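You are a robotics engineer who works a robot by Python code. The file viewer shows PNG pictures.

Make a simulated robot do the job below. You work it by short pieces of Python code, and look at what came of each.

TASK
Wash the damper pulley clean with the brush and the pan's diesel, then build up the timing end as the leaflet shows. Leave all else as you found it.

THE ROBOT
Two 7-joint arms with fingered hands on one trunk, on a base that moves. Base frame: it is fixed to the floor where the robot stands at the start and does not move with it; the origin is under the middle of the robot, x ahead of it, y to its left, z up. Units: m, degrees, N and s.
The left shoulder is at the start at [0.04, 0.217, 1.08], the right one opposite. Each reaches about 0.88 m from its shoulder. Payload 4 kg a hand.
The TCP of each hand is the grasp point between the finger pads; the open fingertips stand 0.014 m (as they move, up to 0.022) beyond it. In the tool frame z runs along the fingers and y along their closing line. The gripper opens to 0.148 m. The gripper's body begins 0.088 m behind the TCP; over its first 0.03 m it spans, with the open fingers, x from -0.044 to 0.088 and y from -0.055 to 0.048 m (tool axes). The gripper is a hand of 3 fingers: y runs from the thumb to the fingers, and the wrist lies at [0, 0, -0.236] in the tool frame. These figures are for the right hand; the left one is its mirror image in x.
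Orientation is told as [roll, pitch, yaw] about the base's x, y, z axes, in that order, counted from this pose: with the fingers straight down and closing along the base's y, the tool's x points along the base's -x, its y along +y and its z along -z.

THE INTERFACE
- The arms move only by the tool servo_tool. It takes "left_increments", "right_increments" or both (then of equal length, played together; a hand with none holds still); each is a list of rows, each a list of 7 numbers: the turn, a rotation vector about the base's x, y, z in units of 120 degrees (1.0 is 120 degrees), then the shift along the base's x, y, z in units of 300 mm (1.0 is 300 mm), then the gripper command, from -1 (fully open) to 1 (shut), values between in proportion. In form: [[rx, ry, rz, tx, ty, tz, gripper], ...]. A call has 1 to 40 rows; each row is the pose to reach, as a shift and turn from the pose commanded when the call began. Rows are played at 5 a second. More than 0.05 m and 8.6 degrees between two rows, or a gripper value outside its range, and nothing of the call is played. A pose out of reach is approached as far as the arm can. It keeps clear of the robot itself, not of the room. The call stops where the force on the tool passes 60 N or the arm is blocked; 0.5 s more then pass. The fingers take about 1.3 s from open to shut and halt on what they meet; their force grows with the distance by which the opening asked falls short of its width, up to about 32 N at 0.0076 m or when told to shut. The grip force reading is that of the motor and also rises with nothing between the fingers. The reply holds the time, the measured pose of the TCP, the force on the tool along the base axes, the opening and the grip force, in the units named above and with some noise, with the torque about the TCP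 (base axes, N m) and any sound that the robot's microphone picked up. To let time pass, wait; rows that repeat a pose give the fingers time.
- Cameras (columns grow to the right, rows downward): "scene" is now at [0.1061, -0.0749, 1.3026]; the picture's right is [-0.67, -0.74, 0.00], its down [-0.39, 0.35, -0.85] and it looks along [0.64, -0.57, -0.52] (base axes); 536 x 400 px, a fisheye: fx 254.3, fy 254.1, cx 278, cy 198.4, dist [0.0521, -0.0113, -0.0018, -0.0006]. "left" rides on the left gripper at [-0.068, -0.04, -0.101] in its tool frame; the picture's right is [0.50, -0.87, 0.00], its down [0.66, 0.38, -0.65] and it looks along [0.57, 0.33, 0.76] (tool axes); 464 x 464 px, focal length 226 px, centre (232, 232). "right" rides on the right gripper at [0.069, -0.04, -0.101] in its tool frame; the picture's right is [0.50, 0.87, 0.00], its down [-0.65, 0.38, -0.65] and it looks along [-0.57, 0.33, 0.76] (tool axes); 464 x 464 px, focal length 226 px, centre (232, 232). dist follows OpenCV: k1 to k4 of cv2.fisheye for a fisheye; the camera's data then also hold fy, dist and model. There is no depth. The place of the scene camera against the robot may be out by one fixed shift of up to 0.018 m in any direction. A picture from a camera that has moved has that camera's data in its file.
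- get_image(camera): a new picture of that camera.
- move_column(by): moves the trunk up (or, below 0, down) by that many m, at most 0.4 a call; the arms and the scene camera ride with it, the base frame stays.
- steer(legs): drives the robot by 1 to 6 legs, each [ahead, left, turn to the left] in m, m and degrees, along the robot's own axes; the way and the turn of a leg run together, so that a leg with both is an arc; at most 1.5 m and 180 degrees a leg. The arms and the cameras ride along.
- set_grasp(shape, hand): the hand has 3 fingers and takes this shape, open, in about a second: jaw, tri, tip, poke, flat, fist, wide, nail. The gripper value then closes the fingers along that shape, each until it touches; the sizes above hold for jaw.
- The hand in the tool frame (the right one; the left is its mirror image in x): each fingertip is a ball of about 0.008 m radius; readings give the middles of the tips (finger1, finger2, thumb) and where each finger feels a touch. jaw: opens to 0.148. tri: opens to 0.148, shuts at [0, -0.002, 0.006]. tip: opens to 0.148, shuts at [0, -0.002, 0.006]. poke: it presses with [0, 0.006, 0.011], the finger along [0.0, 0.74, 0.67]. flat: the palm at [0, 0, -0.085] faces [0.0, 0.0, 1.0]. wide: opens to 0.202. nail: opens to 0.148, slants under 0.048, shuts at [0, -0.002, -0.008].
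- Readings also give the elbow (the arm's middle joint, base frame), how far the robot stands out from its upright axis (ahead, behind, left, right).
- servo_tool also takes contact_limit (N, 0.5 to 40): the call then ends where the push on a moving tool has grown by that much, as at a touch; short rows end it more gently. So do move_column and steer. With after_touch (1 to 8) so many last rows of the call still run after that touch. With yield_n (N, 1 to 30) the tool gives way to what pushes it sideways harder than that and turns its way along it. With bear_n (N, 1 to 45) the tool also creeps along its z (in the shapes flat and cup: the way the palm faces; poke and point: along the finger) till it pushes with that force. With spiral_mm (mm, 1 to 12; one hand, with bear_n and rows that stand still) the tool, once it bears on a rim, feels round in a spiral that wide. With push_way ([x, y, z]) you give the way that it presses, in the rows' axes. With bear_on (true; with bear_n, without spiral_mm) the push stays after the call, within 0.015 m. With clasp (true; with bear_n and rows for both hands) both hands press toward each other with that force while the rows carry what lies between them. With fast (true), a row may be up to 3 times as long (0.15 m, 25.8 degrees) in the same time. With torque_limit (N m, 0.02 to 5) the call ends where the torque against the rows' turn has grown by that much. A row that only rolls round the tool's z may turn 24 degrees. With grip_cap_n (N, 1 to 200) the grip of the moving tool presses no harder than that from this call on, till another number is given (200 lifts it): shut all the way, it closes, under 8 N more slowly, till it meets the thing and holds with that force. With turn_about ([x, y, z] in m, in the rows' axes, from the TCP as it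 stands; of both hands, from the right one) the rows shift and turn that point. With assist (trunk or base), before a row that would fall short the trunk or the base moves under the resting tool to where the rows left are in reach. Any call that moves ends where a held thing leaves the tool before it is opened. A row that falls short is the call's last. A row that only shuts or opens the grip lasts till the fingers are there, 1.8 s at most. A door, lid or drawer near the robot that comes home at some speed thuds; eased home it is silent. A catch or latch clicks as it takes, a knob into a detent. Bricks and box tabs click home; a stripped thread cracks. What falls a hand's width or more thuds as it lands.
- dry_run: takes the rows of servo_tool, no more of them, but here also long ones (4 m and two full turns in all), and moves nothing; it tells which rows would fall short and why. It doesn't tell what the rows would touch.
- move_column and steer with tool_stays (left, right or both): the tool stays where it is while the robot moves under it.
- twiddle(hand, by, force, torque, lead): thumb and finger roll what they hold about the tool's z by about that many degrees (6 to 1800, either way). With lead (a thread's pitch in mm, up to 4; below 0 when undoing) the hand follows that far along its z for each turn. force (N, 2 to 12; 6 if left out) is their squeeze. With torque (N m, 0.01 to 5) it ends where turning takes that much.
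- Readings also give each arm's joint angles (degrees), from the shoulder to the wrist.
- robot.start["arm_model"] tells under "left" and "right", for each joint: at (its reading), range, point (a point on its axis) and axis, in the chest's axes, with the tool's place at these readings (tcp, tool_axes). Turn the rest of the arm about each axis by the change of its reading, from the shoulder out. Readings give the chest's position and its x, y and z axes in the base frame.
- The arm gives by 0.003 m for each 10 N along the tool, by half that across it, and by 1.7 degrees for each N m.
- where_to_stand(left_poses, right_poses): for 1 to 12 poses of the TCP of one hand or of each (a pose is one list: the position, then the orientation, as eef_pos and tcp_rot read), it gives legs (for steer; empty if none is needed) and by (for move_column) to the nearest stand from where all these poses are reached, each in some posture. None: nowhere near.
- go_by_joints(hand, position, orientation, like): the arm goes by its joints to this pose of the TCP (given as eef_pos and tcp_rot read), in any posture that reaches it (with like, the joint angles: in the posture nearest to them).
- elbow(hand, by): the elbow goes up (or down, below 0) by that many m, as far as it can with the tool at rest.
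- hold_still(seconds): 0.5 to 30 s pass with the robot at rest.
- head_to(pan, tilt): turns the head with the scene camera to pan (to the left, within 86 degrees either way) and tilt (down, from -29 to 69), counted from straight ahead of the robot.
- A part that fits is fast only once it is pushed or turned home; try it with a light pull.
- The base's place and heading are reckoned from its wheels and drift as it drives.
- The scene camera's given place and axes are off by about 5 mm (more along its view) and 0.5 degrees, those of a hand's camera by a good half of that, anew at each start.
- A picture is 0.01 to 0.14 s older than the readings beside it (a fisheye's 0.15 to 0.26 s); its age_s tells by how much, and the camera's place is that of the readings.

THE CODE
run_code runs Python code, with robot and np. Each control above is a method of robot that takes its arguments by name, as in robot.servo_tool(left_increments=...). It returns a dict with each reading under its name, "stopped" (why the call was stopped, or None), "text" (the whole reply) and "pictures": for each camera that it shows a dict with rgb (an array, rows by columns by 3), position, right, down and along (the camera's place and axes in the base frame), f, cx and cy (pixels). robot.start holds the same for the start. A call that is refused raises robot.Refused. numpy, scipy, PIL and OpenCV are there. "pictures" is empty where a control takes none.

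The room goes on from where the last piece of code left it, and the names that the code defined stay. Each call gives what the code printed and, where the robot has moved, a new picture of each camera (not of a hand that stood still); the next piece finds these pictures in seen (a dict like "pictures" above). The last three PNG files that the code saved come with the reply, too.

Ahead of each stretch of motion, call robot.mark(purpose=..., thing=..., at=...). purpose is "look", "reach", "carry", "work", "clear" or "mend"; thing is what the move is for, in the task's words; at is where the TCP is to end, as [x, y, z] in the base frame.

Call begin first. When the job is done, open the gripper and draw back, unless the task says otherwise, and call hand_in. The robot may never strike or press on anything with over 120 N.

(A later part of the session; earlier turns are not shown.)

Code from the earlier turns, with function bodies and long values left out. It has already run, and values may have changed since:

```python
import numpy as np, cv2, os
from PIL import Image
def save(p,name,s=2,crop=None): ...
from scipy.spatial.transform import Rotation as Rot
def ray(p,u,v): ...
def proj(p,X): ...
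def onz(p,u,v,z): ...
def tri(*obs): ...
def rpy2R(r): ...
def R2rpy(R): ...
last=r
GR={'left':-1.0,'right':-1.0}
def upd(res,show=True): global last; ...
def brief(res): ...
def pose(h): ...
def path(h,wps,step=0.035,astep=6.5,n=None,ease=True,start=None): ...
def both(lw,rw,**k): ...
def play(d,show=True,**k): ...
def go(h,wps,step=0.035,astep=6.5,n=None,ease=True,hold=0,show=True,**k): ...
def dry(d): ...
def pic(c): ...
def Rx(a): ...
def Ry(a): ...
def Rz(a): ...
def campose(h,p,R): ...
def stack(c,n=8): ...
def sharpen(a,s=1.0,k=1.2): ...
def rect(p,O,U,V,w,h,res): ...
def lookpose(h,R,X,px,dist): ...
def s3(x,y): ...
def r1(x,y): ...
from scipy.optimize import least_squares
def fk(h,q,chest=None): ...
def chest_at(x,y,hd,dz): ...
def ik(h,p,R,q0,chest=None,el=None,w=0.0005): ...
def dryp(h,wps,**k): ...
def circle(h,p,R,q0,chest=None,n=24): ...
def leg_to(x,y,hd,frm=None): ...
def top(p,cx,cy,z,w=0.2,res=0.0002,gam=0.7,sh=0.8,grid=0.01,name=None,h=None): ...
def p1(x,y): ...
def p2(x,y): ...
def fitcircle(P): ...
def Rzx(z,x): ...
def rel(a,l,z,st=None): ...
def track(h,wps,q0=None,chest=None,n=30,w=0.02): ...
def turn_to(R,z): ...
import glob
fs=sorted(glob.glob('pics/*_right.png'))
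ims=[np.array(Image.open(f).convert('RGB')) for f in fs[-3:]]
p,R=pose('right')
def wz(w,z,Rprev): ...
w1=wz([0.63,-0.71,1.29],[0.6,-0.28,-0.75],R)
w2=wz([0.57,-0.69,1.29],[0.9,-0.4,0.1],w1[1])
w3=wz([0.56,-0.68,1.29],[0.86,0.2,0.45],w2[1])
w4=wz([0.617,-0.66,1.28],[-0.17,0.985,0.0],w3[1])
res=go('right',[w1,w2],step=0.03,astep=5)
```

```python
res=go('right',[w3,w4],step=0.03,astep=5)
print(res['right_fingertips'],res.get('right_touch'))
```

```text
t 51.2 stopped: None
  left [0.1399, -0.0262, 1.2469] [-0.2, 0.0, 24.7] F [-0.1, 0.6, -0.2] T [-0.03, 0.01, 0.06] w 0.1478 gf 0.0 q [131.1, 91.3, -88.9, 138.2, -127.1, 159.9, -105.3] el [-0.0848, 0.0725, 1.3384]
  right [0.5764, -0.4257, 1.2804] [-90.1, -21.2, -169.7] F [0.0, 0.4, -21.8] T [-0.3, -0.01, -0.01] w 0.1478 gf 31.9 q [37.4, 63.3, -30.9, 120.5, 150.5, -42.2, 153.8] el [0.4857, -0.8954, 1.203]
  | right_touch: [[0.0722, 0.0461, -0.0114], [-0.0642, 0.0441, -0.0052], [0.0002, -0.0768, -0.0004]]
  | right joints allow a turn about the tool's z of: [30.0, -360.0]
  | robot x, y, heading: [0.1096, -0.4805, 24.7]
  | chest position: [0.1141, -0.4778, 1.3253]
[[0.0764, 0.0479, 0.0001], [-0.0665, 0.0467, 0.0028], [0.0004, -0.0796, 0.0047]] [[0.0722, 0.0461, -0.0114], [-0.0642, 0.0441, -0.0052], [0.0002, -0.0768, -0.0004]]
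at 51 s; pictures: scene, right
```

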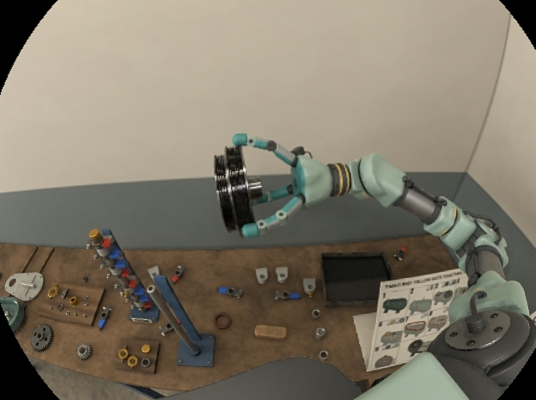

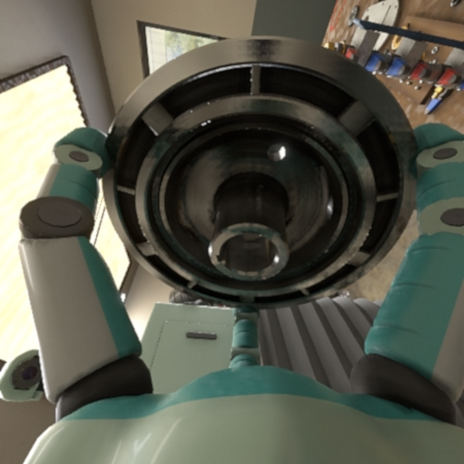

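```python
S5=stack('scene',8); H1=stack('right',6)
save(np.clip((sharpen(S5['rgb'],1,0.8)/255)**0.7*255,0,255),'a.png',9,(195,120,335,250))
save(np.clip((sharpen(H1['rgb'],1,0.6)/255)**0.6*255,0,255),'b.png',3.5,(60,10,464,330))
p,R=pose('right'); print(R)
```

```text
[[ 0.9173 -0.3561 -0.1782]
 [ 0.1667 -0.0629  0.984 ]
 [-0.3616 -0.9323  0.0016]]
at 51 s; pictures: a.png, b.png
```

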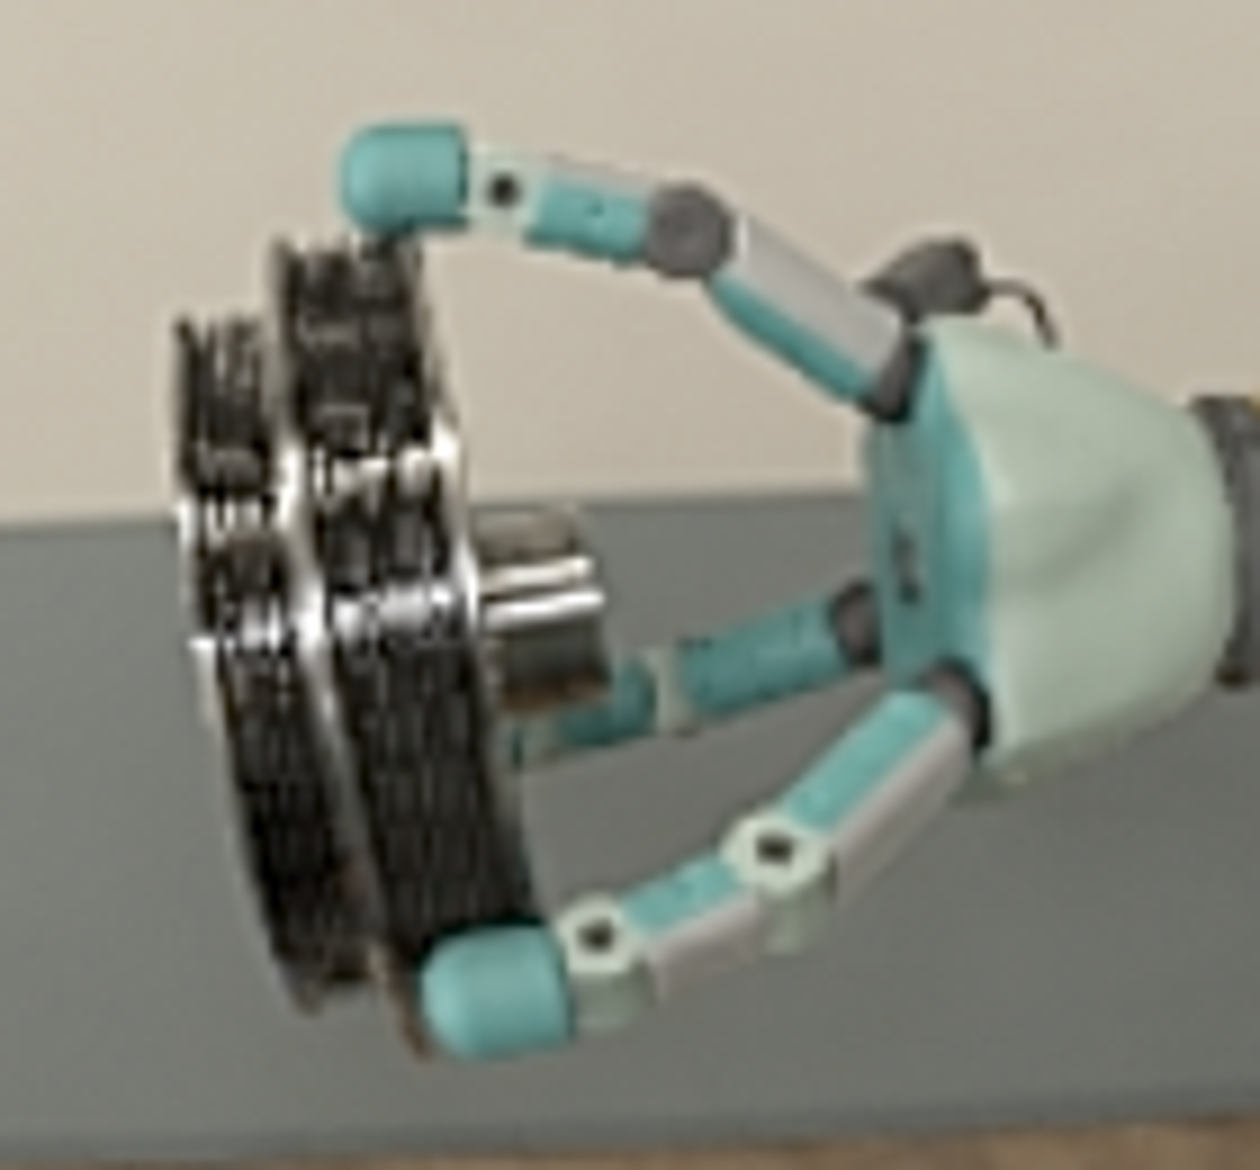

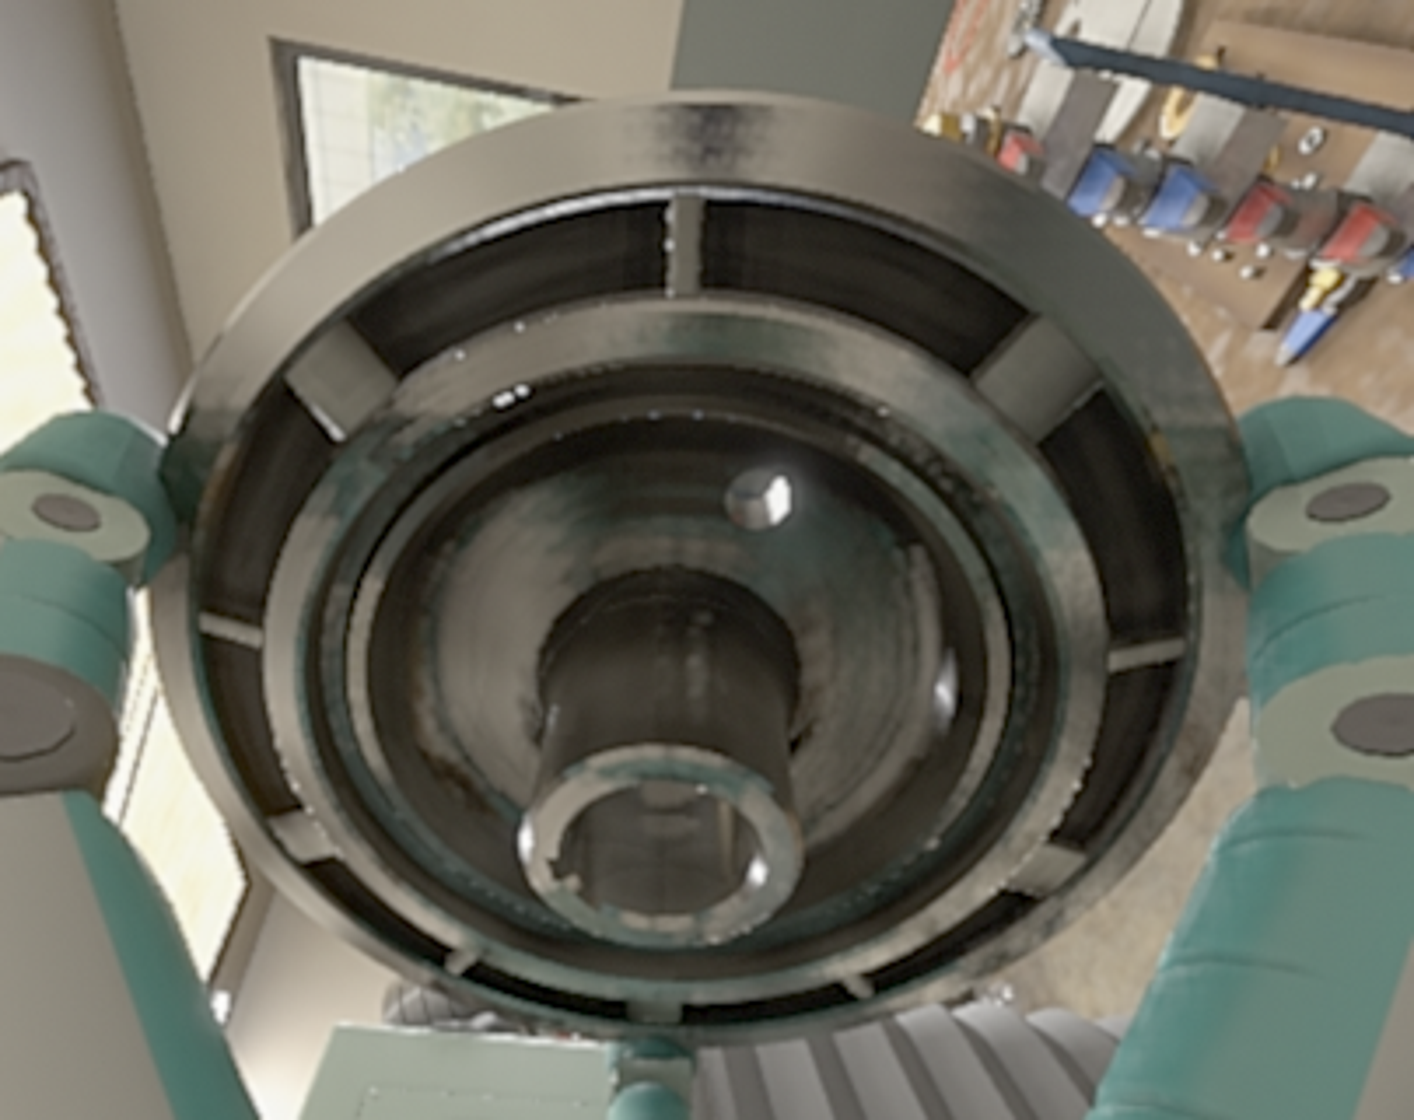

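```python
robot.mark(purpose="carry", thing="damper pulley", at=[0.33,-0.91,1.28])
res=upd(robot.steer(legs=[leg_to(0.12,-0.495,-45)]))
print(res['right_fingertips'],res.get('right_touch'))
```

```text
t 58.0 stopped: stopped in leg 1: the robot was blocked (trunk on something outside, ahead, 0.76 m up); the commanded pose is now the measured one
  left [0.4531, -0.181, 1.2464] [-0.2, 0.0, -18.7] F [0.1, 0.0, -0.5] T [-0.02, 0.02, -0.04] w 0.1478 gf 0.0 q [131.1, 91.3, -88.9, 138.3, -127.1, 160.0, -105.3] el [0.3576, 0.0452, 1.3418]
  right [0.4916, -0.7703, 1.2787] [-90.7, -21.1, 147.0] F [0.3, -0.2, -22.7] T [-0.2, 0.2, 0.01] w 0.1477 gf 31.7 q [36.7, 63.1, -30.4, 120.6, 150.9, -42.1, 153.0] el [0.1047, -1.0478, 1.1964]
  | right_touch: [[0.072, 0.0455, -0.0105], [-0.0638, 0.0448, -0.0044], [-0.0003, -0.0756, -0.001]]
  | the trunk leant on something, up to 20 N
  | robot x, y, heading: [0.1193, -0.4869, -18.7]
  | chest position: [0.1226, -0.4904, 1.3249]
  | stops so far: 1
  | stopped in leg 1: the robot was blocked (trunk on something outside, ahead, 0.76 m up); the commanded pose is now the measured one
[[0.0759, 0.0488, 0.0002], [-0.0684, 0.0464, 0.0034], [0.0004, -0.0796, 0.0047]] [[0.072, 0.0455, -0.0105], [-0.0638, 0.0448, -0.0044], [-0.0003, -0.0756, -0.001]]
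at 58 s; pictures: scene, right, left
```

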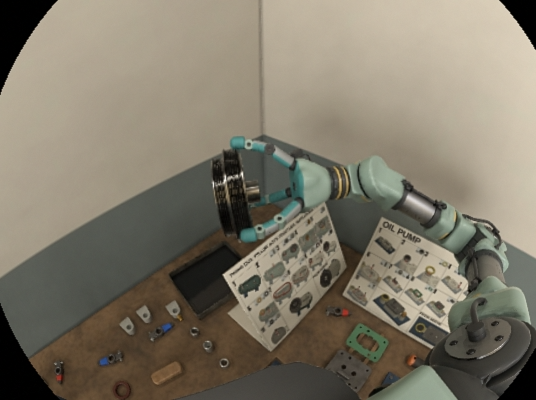

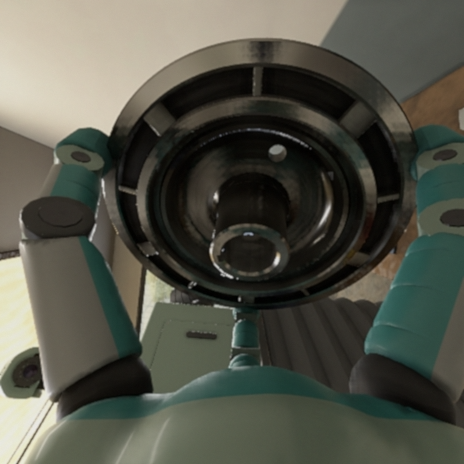

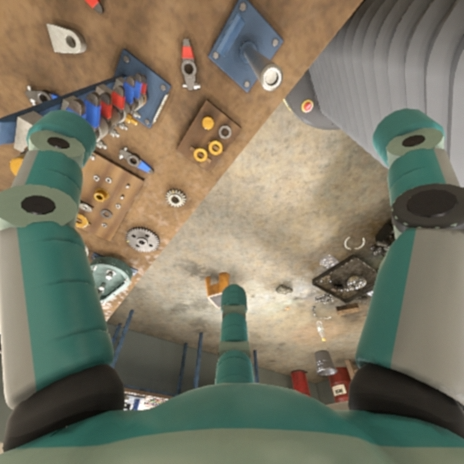

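```python
L3=seen['left'];S6=seen['scene']
save(L3,'a.png',3)
for u,v in ((361,0),(322,52),(250,137),(178,225),(130,288)): print(onz(L3,u,v,0.76))
print('post',onz(L3,270,76,1.1335),'side edge',onz(S6,276,360,0.76))
```

```text
[ 0.3603 -0.4342  0.76  ]
[ 0.3502 -0.3443  0.76  ]
[ 0.3432 -0.1272  0.76  ]
[0.3248 0.2361 0.76  ]
[0.2904 0.6758 0.76  ]
post [ 0.4665 -0.2424  1.1335] side edge [ 0.3825 -0.7203  0.76  ]
at 58 s; pictures: a.png
```

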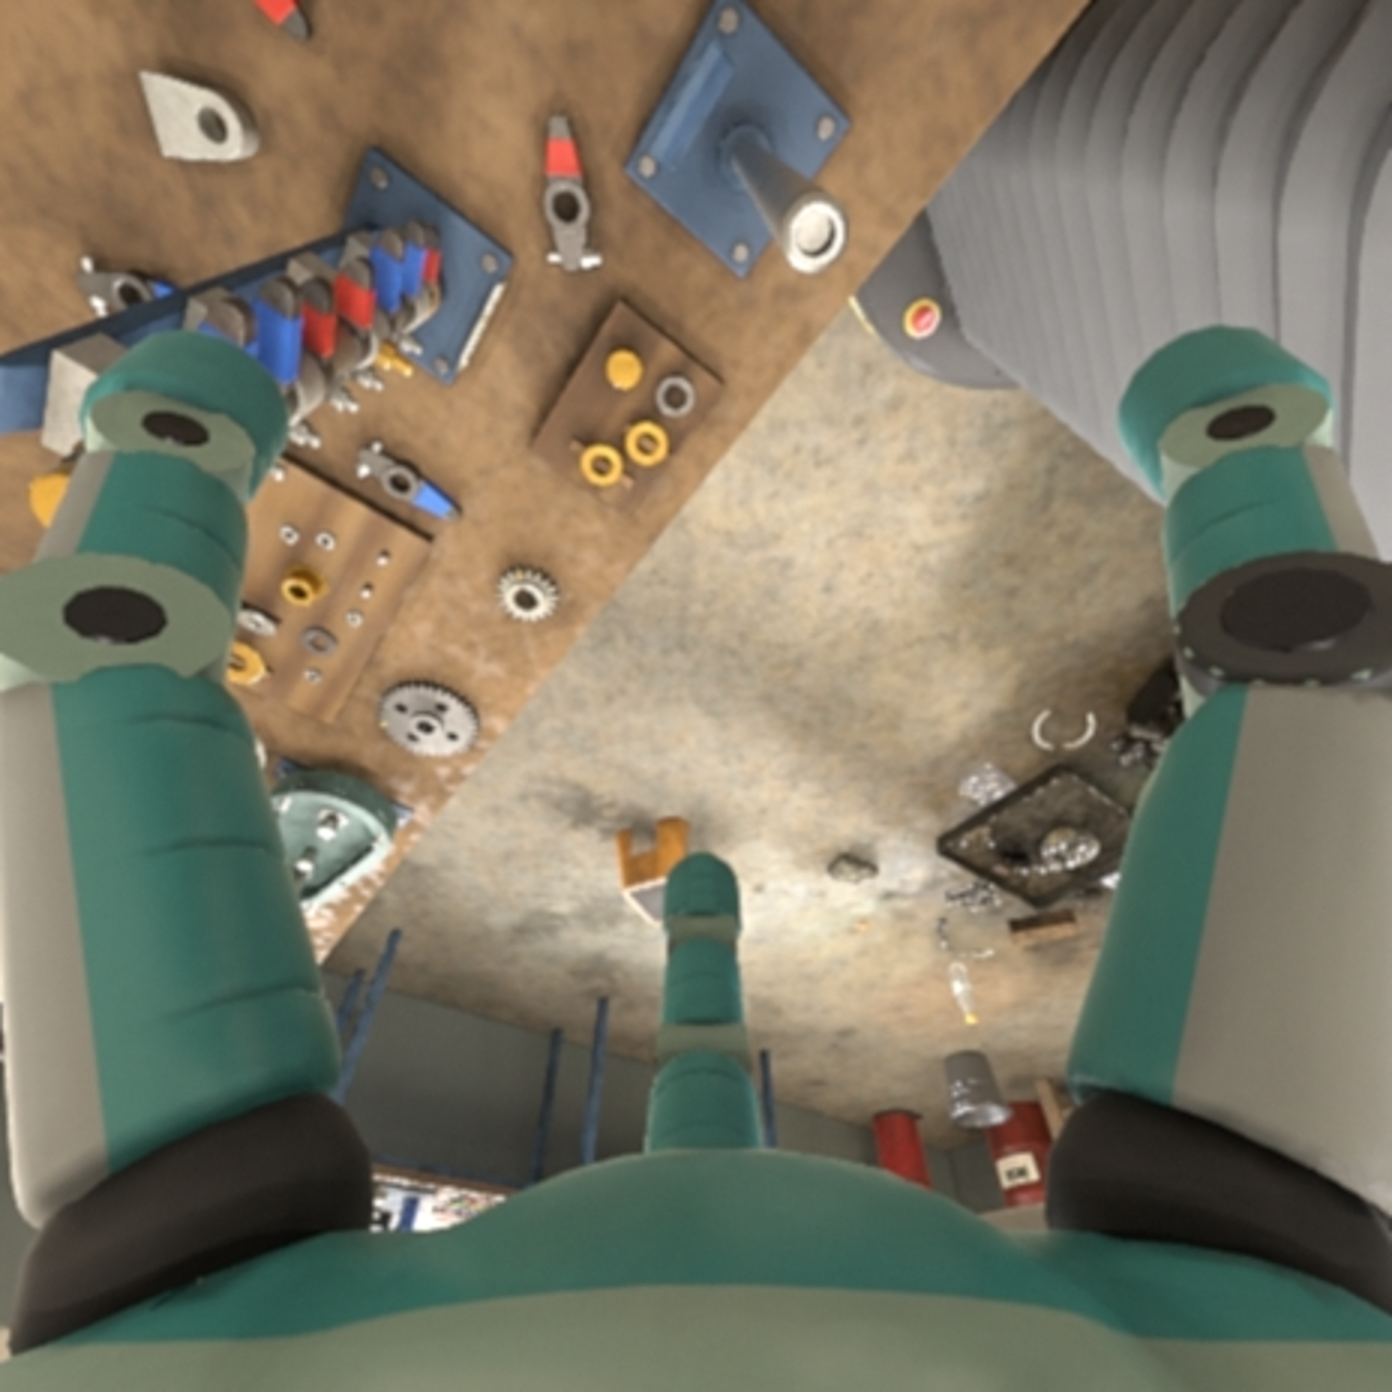

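```python
robot.mark(purpose="mend", thing="damper pulley", at=[0.17,-0.915,1.28])
b=last['robot x, y, heading']
l1=leg_to(0.075,-0.455,b[2]); print(l1)
res=upd(robot.steer(legs=[l1,[0,0,-60-b[2]]]))
print(res['right_fingertips'],res.get('right_touch'))
```

```text
[-0.052188969703832154, 0.01601285237715284, 0.0]
t 60.7 stopped: None
  left [0.5287, -0.4507, 1.2462] [0.0, 0.1, -60.3] F [-0.2, 0.6, -0.2] T [0.02, 0.01, -0.03] w 0.1478 gf 0.0 q [131.0, 91.2, -88.9, 138.2, -127.1, 160.0, -105.3] el [0.6045, -0.2118, 1.3449]
  right [0.1676, -0.9179, 1.2791] [-90.6, -21.4, 105.5] F [-0.1, -0.2, -23.4] T [-0.03, 0.28, 0.01] w 0.1478 gf 31.8 q [36.7, 63.1, -30.5, 120.6, 150.8, -42.0, 153.1] el [-0.3109, -0.8696, 1.1985]
  | right_touch: [[0.071, 0.0466, -0.0124], [-0.0646, 0.0444, -0.0056], [0.0004, -0.0756, -0.0005]]
  | robot x, y, heading: [0.0696, -0.4597, -60.6]
  | chest position: [0.0751, -0.4634, 1.3244]
  | stops so far: 1
[[0.0759, 0.0488, 0.0002], [-0.0681, 0.0485, 0.003], [-0.0001, -0.0788, 0.006]] [[0.071, 0.0466, -0.0124], [-0.0646, 0.0444, -0.0056], [0.0004, -0.0756, -0.0005]]
at 61 s; pictures: scene, right, left
```

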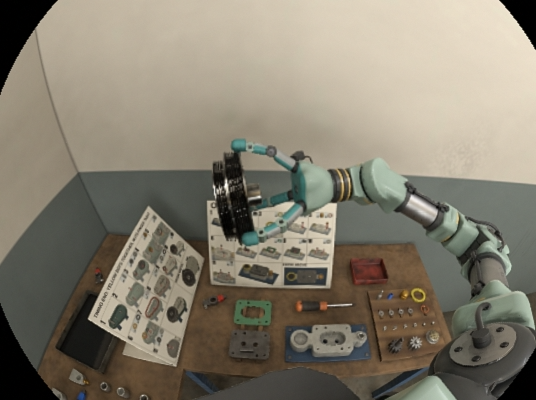

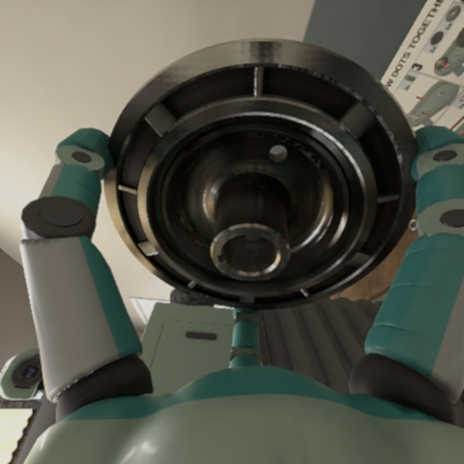

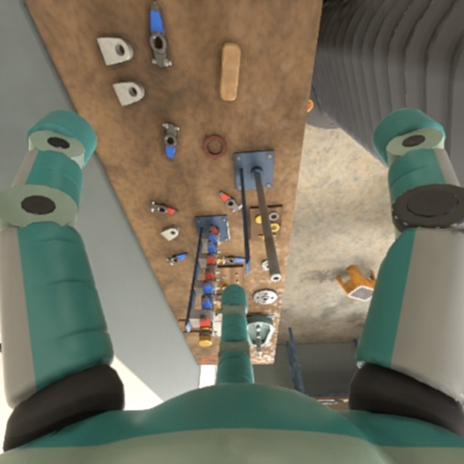

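```python
H2=stack('right',6)
H0=dict(H2); H0['rgb']=ims[0]
def enh(p,g=0.6,k=0.6): return np.clip((sharpen(np.asarray(p['rgb']),1,k)/255)**g*255,0,255)
save(enh(H0),'a.png',4,(70,20,430,320)); save(enh(H2),'b.png',4,(70,20,430,320))
```

```text
at 61 s; pictures: a.png, b.png
```

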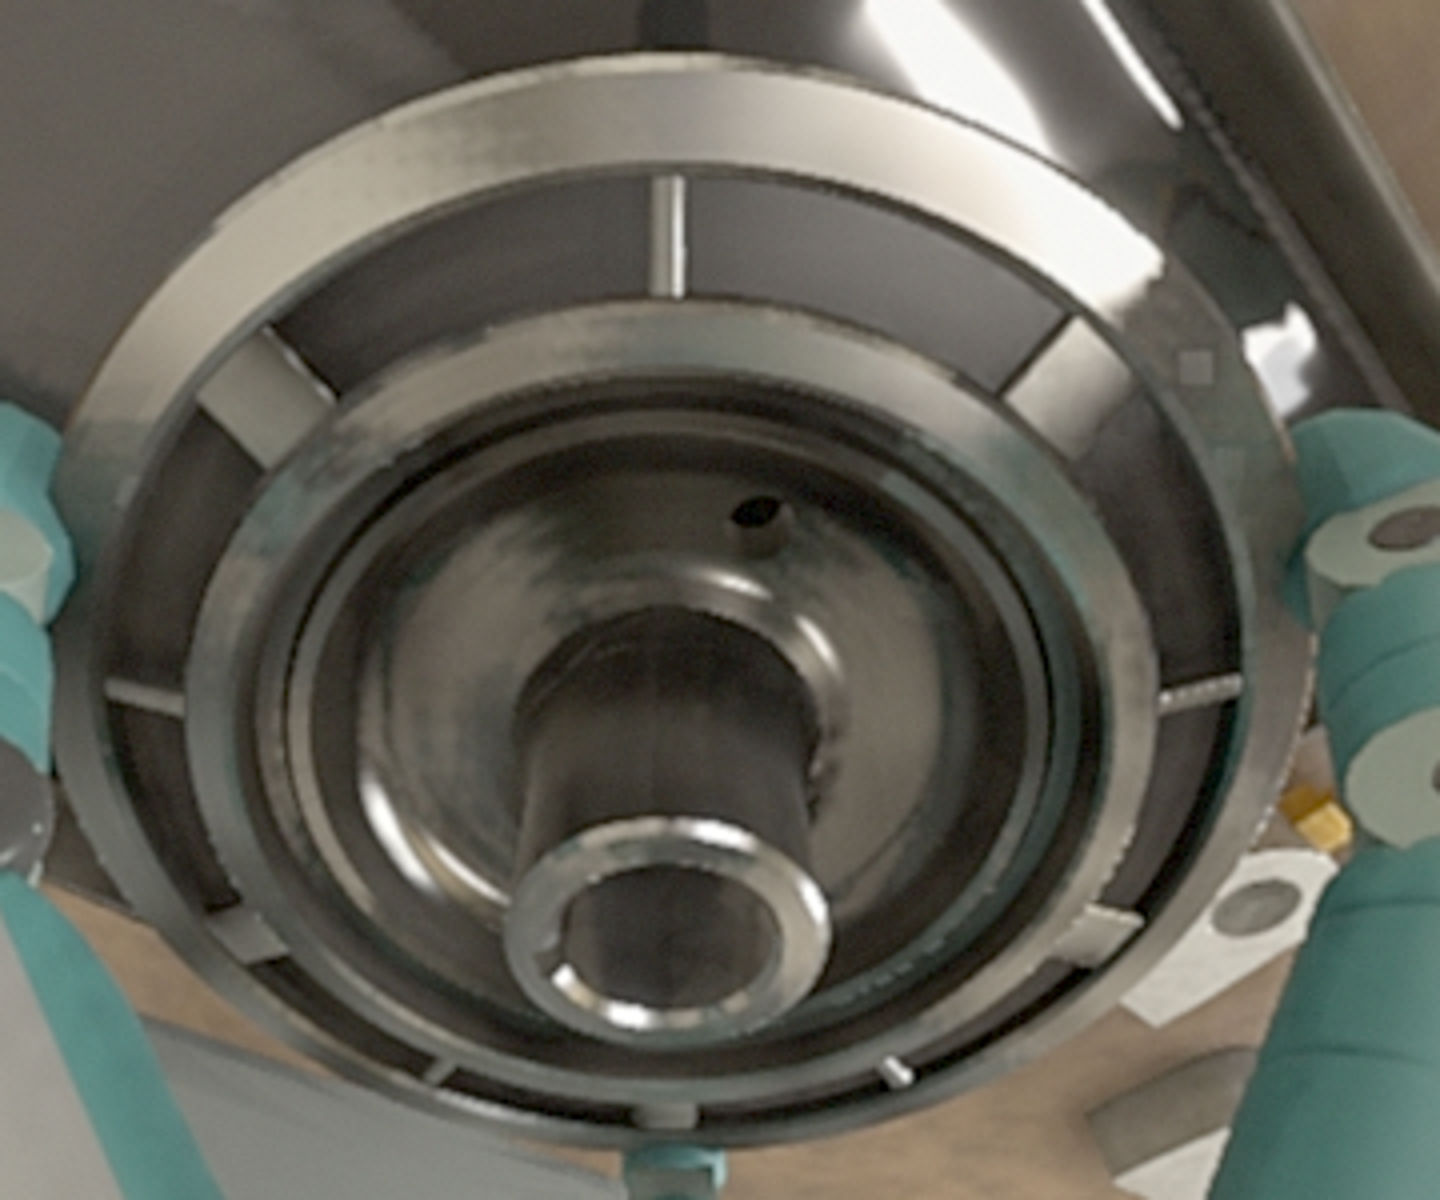

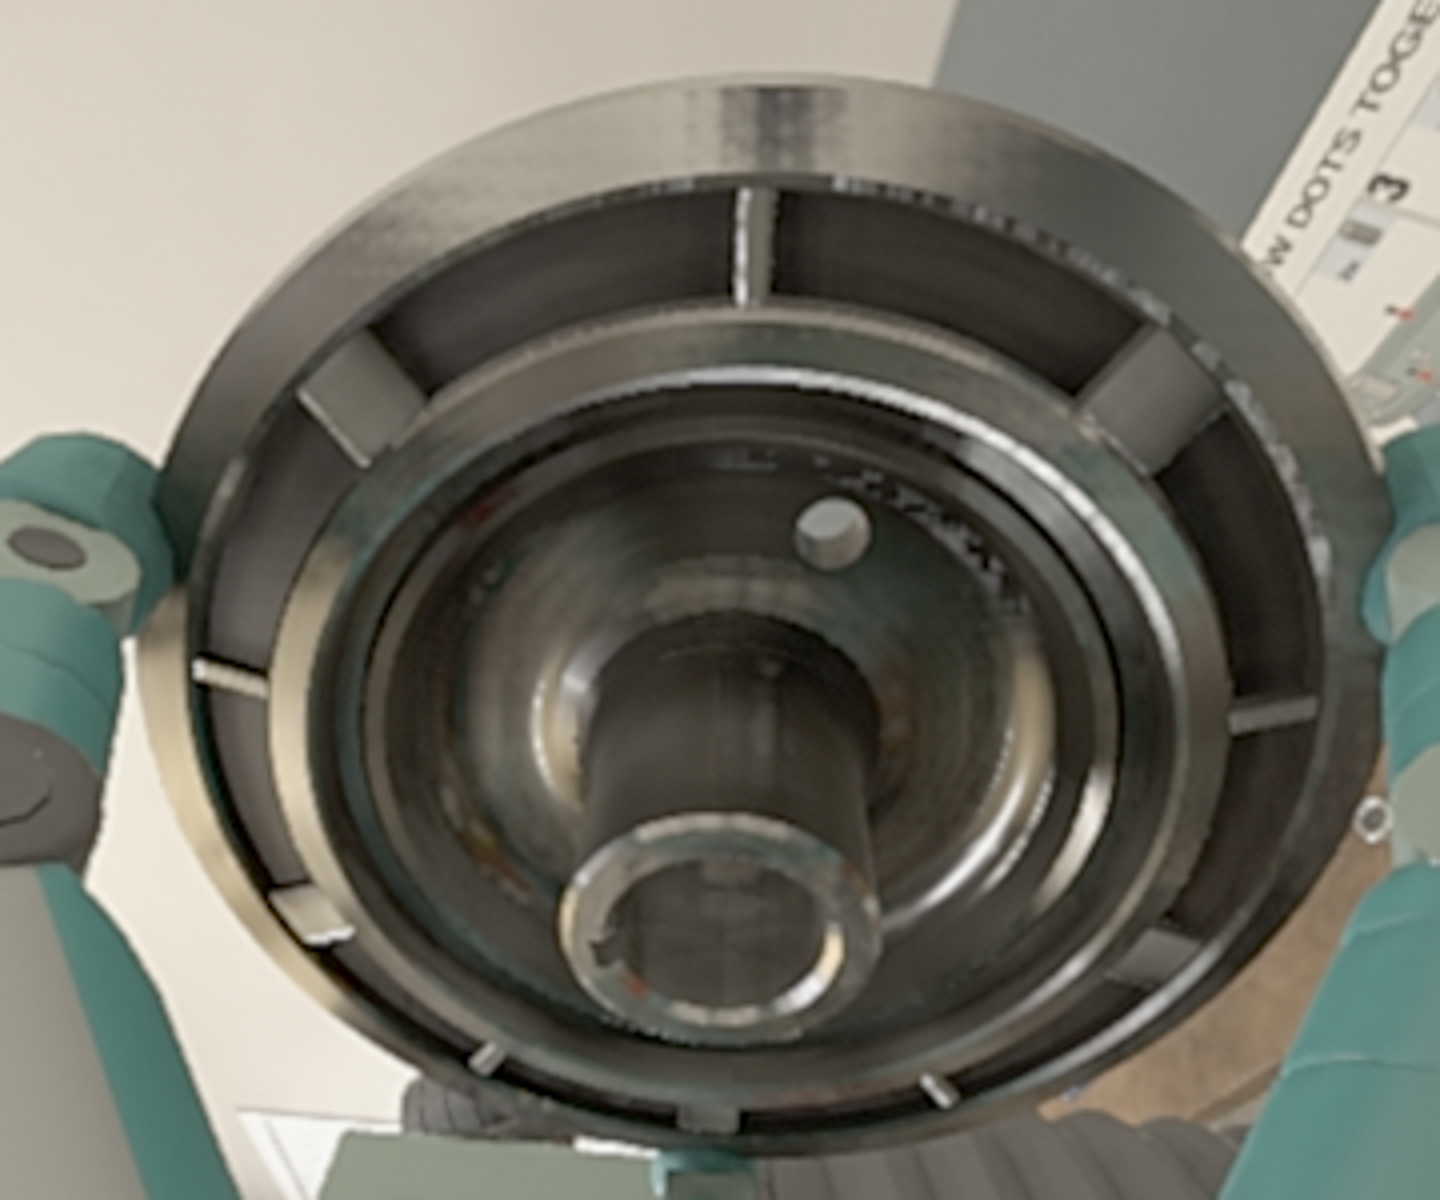

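```python
def toolcam(h):
    """camera in tool frame, from the given data"""
    return campose(h,[0,0,0],np.eye(3))
TC={h:toolcam(h) for h in ('left','right')}
def px(x,y,s=4,ox=70,oy=20): return np.array([ox+x/s-0.5,oy+y/s-0.5])
f0=[(668,235),(1072,388),(1200,693),(1095,937),(896,1072),(665,1113),(442,1070),(248,938),(146,698),(266,398)]; hub0=(667,932)
f2=[(755,245),(1152,398),(1272,715),(1158,958),(937,1090),(708,1117),(488,1057),(312,915),(231,678),(365,396)]; hub2=(720,930)
def fitpul(f,hub,rt=0.0655,hh=0.0215):
    def model(x):
        R=Rot.from_rotvec(x[3:6]).as_matrix()
        a=np.radians(-30+36*np.arange(10))
        P=np.c_[rt*np.cos(a),rt*np.sin(a),0*a]; P=np.vstack([P,[0,0,-hh]])
        return P@R.T+x[:3]
    obs=np.array([px(*a) for a in f+[hub]])
    s=least_squares(lambda x:(proj(TC['right'],model(x))-obs).ravel(),[0,0,-0.01,0,0,0])
    print(s.x[:3],np.degrees(s.x[3:]),np.abs(s.fun).max()); return s.x
x0=fitpul(f0,hub0);x2=fitpul(f2,hub2)
kw=[onz(TC['right'],*px(*k),x0[2]-0.0215)-x0[:3] for k in ((548,958),)];hl=onz(TC['right'],*px(760,525),x0[2]+0.026)-x0[:3]
print('keyway',kw,np.degrees(np.arctan2(kw[0][1],kw[0][0])),'hole',hl,np.degrees(np.arctan2(hl[1],hl[0])))
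```

```text
[ 0.0039  0.0002 -0.0081] [-1.2673 -0.7571 -0.7595] 2.7259535033942655
[ 0.0069  0.0073 -0.0069] [-5.5037  0.4325 -0.6618] 1.9932974897377562
keyway [array([-0.0088, -0.0113, -0.0215])] -127.80970035557787 hole [ 0.0326 -0.0047  0.026 ] -8.163462256656889
at 61 s; pictures: none, as the robot has not moved
```

```python
pr,Rr=pose('right')
Cp=pr+Rr@np.array([0.003,0.004,-0.008]); npul=Rr@Rot.from_rotvec(np.radians([-4.3,1.2,0])).apply([0,0,1.])
print(Cp,npul)
ql=np.array(last['left_joint angles'])
for a in (90,210,330):   # direction of the left thumb in the right tool's xy
    th=Rr@np.array([np.cos(np.radians(a)),np.sin(np.radians(a)),0]); z=-npul; y=-(th-z*(th@z)); y/=np.linalg.norm(y); Rh=np.c_[np.cross(y,z),y,z]
    q,ep,er,pts=ik('left',Cp+0.015*npul,Rh,[80,20,-80,90,-30,100,0])
    Rd=turn_to(Rh,[0,0,-1])
    print(a,'thumb',th.round(2),q.round(),round(ep,3),pts[3].round(2),'yaw when down',R2rpy(Rd).round())
    dryp('left',[(Cp+0.13*npul,Rh),(Cp+0.015*npul,Rh),([0.55,-0.72,1.2],turn_to(Rh,[-0.4,-0.2,-0.9])),([0.705,-0.735,1.0],Rd),([0.705,-0.735,0.80],Rd)],step=0.1,astep=15)
```

```text
[ 0.1603 -0.9213  1.2742] [ 0.9603  0.2705 -0.0677]
90 thumb [-0.09  0.35 -0.93] [  95.   22. -111.   94.   23.   47.   63.] 0.0 [ 0.55 -0.63  1.35] yaw when down [  0.  -0. 127.]
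left hand would fall short: row 2, 3, 4, 5, 6, 7, 8, 9, 10, 11, 12, 13, 14, 15, 16, 17, 18, 19, 20, 21, 22, 23, 24 (row 2: joint 4 at its end (1 is at the shoulder); short by 0.009 m and 3.0 degrees; another posture of the arm reaches the last pose; with assist the robot looks for a place from which the rows are in reach)
210 thumb [-0.17  0.6   0.78] [  58.   16.  -53.   94.  -66.   56. -112.] 0.0 [ 0.51 -0.62  1.15] yaw when down [  -0.   -0. -113.]
every row is in reach
330 thumb [ 0.26 -0.95  0.15] [ 69.  22. -71.  94. -39.  44.  -6.] 0.0 [ 0.54 -0.62  1.21] yaw when down [-0.  0.  7.]
every row is in reach
at 61 s; pictures: scene
```

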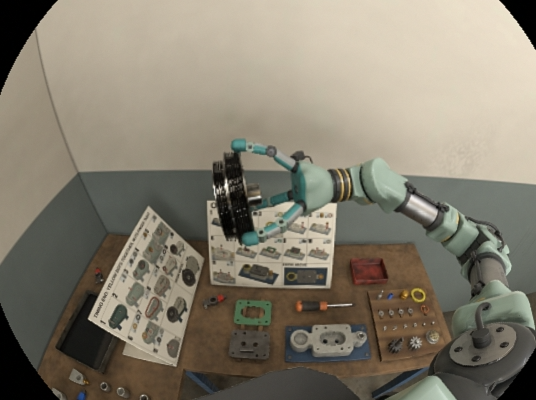

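```python
a=330
th=Rr@np.array([np.cos(np.radians(a)),np.sin(np.radians(a)),0]); z=-npul; y=-(th-z*(th@z)); y/=np.linalg.norm(y); Rh=np.c_[np.cross(y,z),y,z]
robot.mark(purpose="reach", thing="damper pulley", at=list(map(float,Cp+0.015*npul)))
upd(robot.set_grasp(shape='wide',hand='left'),False); GR['left']=-1
W=[([0.45,-0.72,1.24],turn_to(Rh,[-0.7,-0.45,-0.55])),(Cp+0.125*npul,Rh,-0.85)]
dryp('left',W)
res=go('left',W)
F1=stack('left',8); S7=stack('scene',4)
save(enh(F1,0.8),'a.png',4.5,(70,0,400,280))
```

```text
every row is in reach
t 67.0 stopped: None
  left [0.2789, -0.8891, 1.266] [-113.3, 80.8, -97.2] F [-0.3, -0.2, 0.6] T [-0.04, -0.01, 0.01] w 0.1868 gf 0.3 q [72.8, 35.2, -75.5, 92.3, -28.6, 57.6, -20.9] el [0.5927, -0.5517, 1.2386]
  right [0.1688, -0.9172, 1.2766] [-90.7, -21.3, 105.7] F [0.5, -0.2, -22.4] T [-0.06, 0.29, -0.03] w 0.1478 gf 32.7 q [36.6, 63.4, -30.4, 121.1, 150.8, -41.7, 153.2] el [-0.3116, -0.8632, 1.1986]
  | right_touch: [[0.0721, 0.0458, -0.0128], [-0.0645, 0.0436, -0.0056], [0.0001, -0.0748, 0.0004]]
  | left joints allow a turn about the tool's z of: [170.0, -250.0]
  | robot x, y, heading: [0.0695, -0.4595, -60.5]
  | chest position: [0.0762, -0.4651, 1.3249]
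  | stops so far: 1
at 67 s; pictures: scene, left, a.png
```

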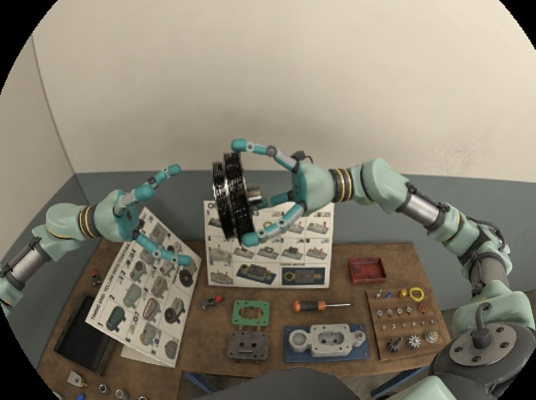

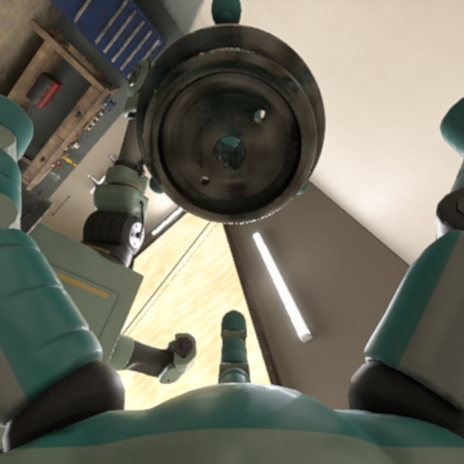

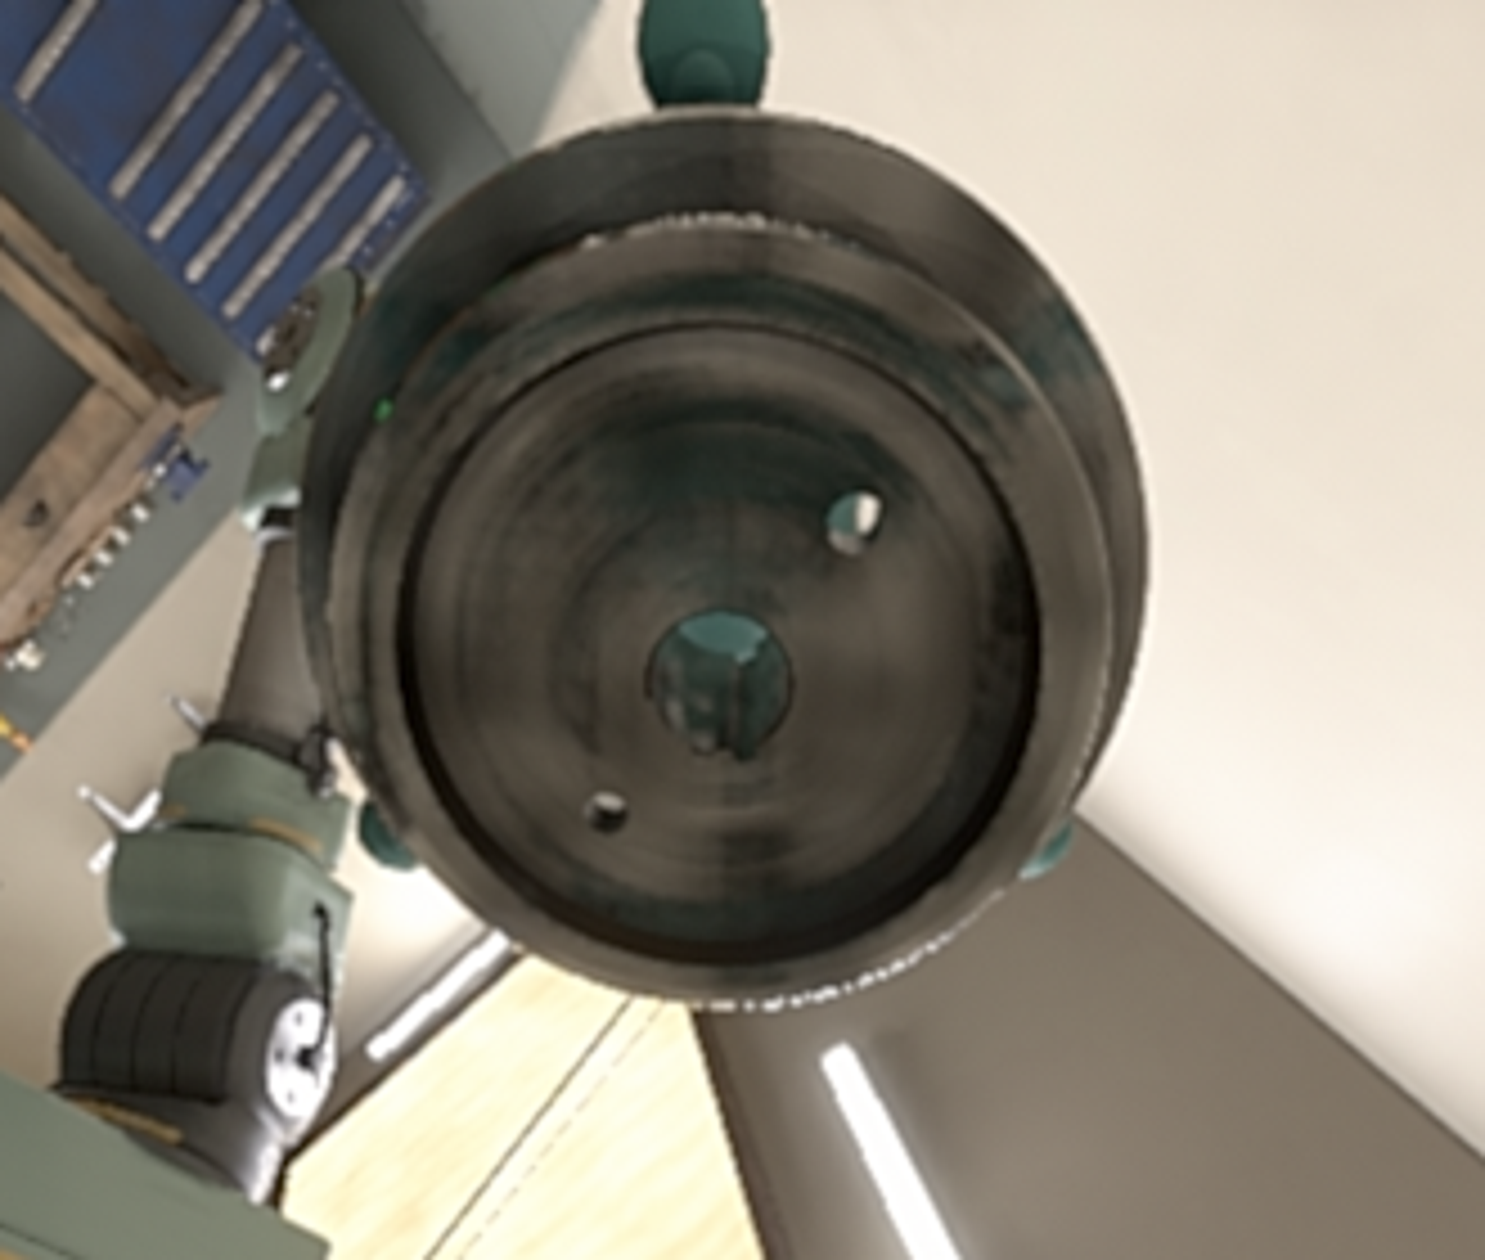

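```python
def circ(C,n,r,N=72):
    n=np.array(n,float)/np.linalg.norm(n); a=np.cross(n,[0.3,0.5,0.8]); a/=np.linalg.norm(a); b=np.cross(n,a)
    t=np.linspace(0,2*np.pi,N); return np.array(C)+r*(np.cos(t)[:,None]*a+np.sin(t)[:,None]*b)
def over(p,curves,name,s=4,crop=(0,0,464,464),g=0.7,pts=(),k=0.6):
    im=cv2.resize(enh(p,g,k).astype(np.uint8)[crop[1]:crop[3],crop[0]:crop[2]],None,fx=s,fy=s,interpolation=cv2.INTER_CUBIC)
    T=lambda X:((proj(p,X)-np.array(crop[:2])+0.5)*s-0.5)
    cols=[(255,0,0),(0,255,0),(0,200,255),(255,255,0),(255,0,255)]
    for i,c in enumerate(curves):
        cv2.polylines(im,[np.round(T(c)*16).astype(np.int32)],False,cols[i%5],1,cv2.LINE_AA,4)
    for X in pts:
        u=np.round(T(X)).astype(int); cv2.drawMarker(im,tuple(map(int,u)),(255,0,255),cv2.MARKER_CROSS,10,1)
    if name: Image.fromarray(im).save(name)
    return im
pr,Rr=pose('right'); Cp=pr+Rr@np.array([0.003,0.004,-0.008])
def f1(x,y): return px(x,y,4.5,70,0)
big=[f1(*a) for a in ((725,103),(1150,540),(298,570),(1020,235),(430,240),(1120,730))]
sml=[f1(*a) for a in ((725,216),(1112,620),(330,620),(725,1010),(1000,895),(440,890),(1010,345),(450,335))]
rec=[f1(*a) for a in ((725,323),(1040,640),(398,640),(725,966))]
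def planeres(p,uv,C,n,r):
    o,dv=ray(p,*uv); X=o+dv*((C-o)@n)/(dv@n); return np.linalg.norm(X-C)-r
def res_(x):
    n=npul+x[3]*Rh[:,0]+x[4]*Rh[:,1]; n/=np.linalg.norm(n); C=x[:3]
    e=[planeres(F1,u,C+0.027*n,n,0.078) for u in big]+[planeres(F1,u,C+0.045*n,n,x[5]) for u in sml]+[planeres(F1,u,C+0.045*n,n,x[6]) for u in rec]
    return np.r_[np.array(e)*1000,x[3:5]*10]
s=least_squares(res_,[*Cp,0,0,0.067,0.055]); print(s.x,Cp,np.abs(s.fun).max(), Rh.T@(s.x[:3]-Cp))
over(F1,[circ(Cp+0.027*npul,npul,0.078),circ(Cp+0.045*npul,npul,0.067),circ(Cp+0.04*npul,npul,0.0128)],'a.png',crop=(70,0,400,280));
```

```text
[ 0.1686 -0.9231  1.2689 -0.0234 -0.0036  0.0665  0.055 ] [ 0.1615 -0.9206  1.2717] 0.8522264589729545 [-0.0029 -0.0039 -0.0063]
at 67 s; pictures: a.png
```

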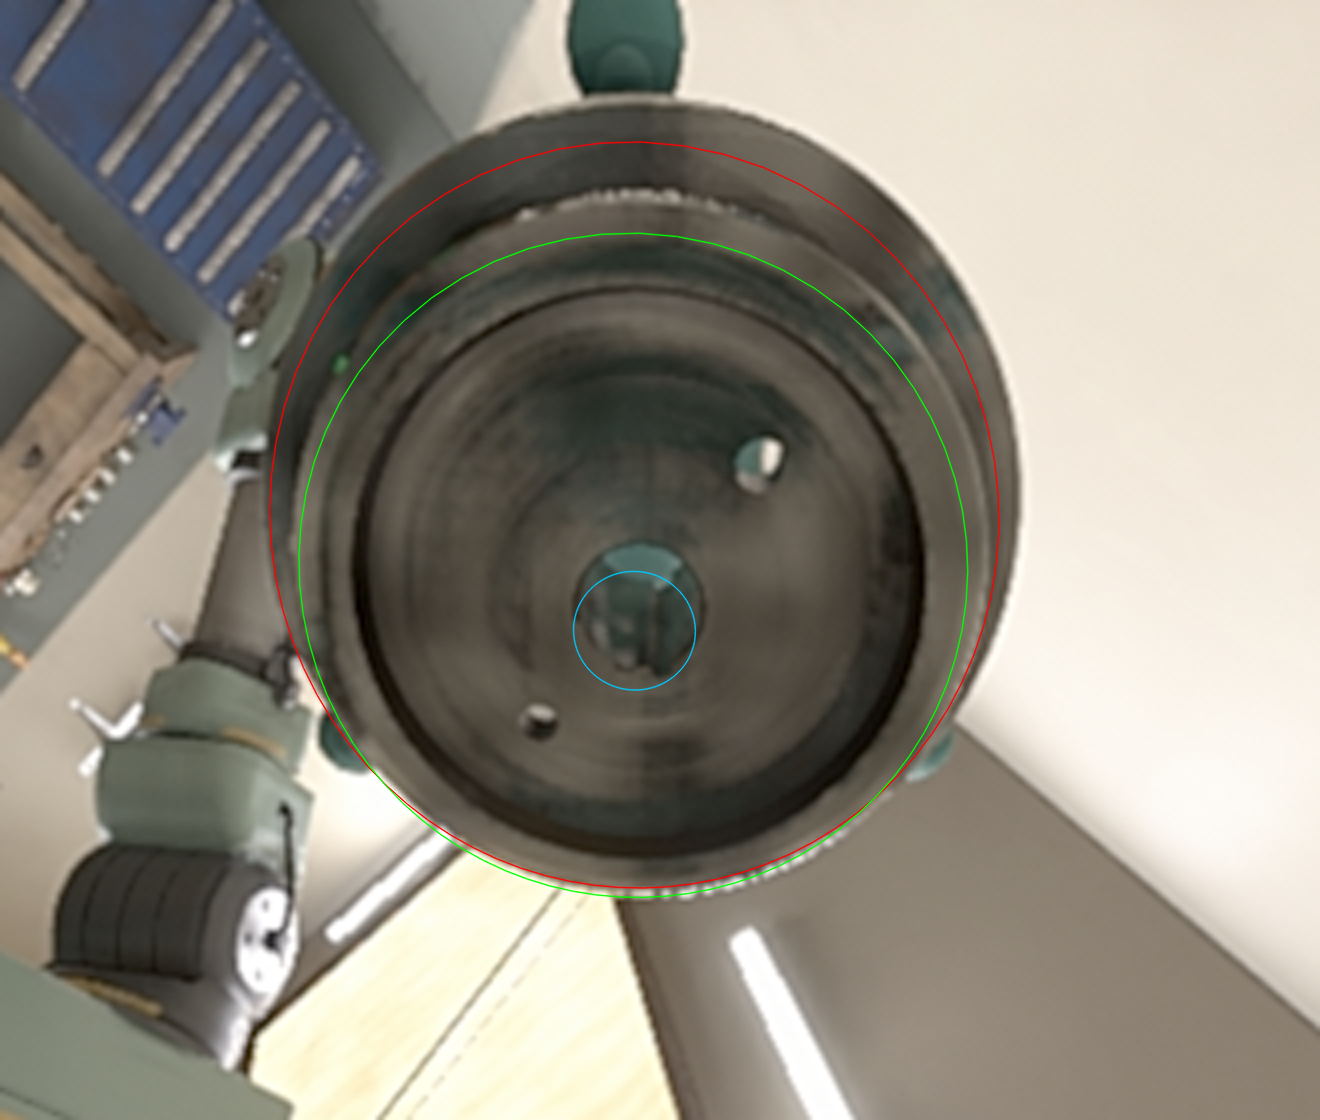

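```python
tg=Cp+Rh@np.array([-0.0015,-0.002,0])+0.016*npul
res=go('left',[(tg+0.04*npul,Rh,-0.8)],step=0.03,show=False)
res=go('left',[(tg,Rh,-0.8)],step=0.012,contact_limit=5)
if not res['stopped']:
    res=go('left',[(None,None,-0.6),(None,None,0.0)],n=5,hold=3,ease=False)
    print(res['left_fingertips'],res['right_fingertips'],res['left_mean force'],res['right_mean force'])
save(enh(pic('scene'),0.7),'a.png',7,(150,110,340,270))
```

```text
t 71.8 stopped: None
  left [0.1787, -0.9162, 1.2691] [-115.8, 80.6, -99.8] F [-0.1, 0.6, -0.3] T [0.01, 0.0, 0.02] w 0.1792 gf 0.1 q [73.9, 24.3, -78.3, 95.4, -26.4, 41.0, -14.7] el [0.5551, -0.6098, 1.2348]
  right [0.1687, -0.9177, 1.2764] [-90.7, -21.3, 105.7] F [0.0, -0.1, -22.3] T [-0.02, 0.28, 0.02] w 0.1478 gf 31.9 q [36.6, 63.4, -30.5, 121.1, 150.7, -41.7, 153.2] el [-0.3065, -0.8703, 1.1967]
  | right_touch: [[0.0719, 0.0458, -0.0123], [-0.0658, 0.0447, -0.0068], [0.0002, -0.0745, -0.0003]]
  | left joints allow a turn about the tool's z of: [180.0, -260.0]
  | robot x, y, heading: [0.0695, -0.4596, -60.5]
  | chest position: [0.0758, -0.4655, 1.3252]
  | stops so far: 1
t 74.4 stopped: None
  left [0.1792, -0.9162, 1.2691] [-115.8, 80.5, -99.5] F [0.6, -0.2, 0.4] T [-0.06, 0.0, 0.12] w 0.14 gf 32.1 q [73.8, 24.5, -78.2, 95.6, -26.3, 40.6, -14.6] el [0.5517, -0.6096, 1.235]
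  right [0.1674, -0.9179, 1.2774] [-90.8, -21.4, 105.4] F [-1.2, -1.6, -22.4] T [0.0, 0.28, -0.1] w 0.1478 gf 31.5 q [36.5, 63.5, -30.4, 121.2, 150.5, -41.3, 153.2] el [-0.3102, -0.8693, 1.1981]
  | left_touch: [[-0.0688, 0.0405, -0.0058], [0.069, 0.0398, -0.0059], [0.0004, -0.0799, -0.0091]]
  | right_touch: [[0.072, 0.0461, -0.0119], [-0.0655, 0.0447, -0.005], [-0.0001, -0.0749, 0.0]]
  | left joints allow a turn about the tool's z of: [180.0, -260.0]
  | robot x, y, heading: [0.0695, -0.4596, -60.5]
  | chest position: [0.0758, -0.4655, 1.3252]
  | stops so far: 1
[[-0.0739, 0.0421, 0.0026], [0.0731, 0.0427, 0.0033], [-0.0003, -0.0849, 0.003]] [[0.0759, 0.0488, 0.0002], [-0.0681, 0.0485, 0.003], [-0.0001, -0.0788, 0.006]] [0.62, 0.63, -0.17] [-0.7, -0.7, -22.59]
at 74 s; pictures: scene, left, a.png
```

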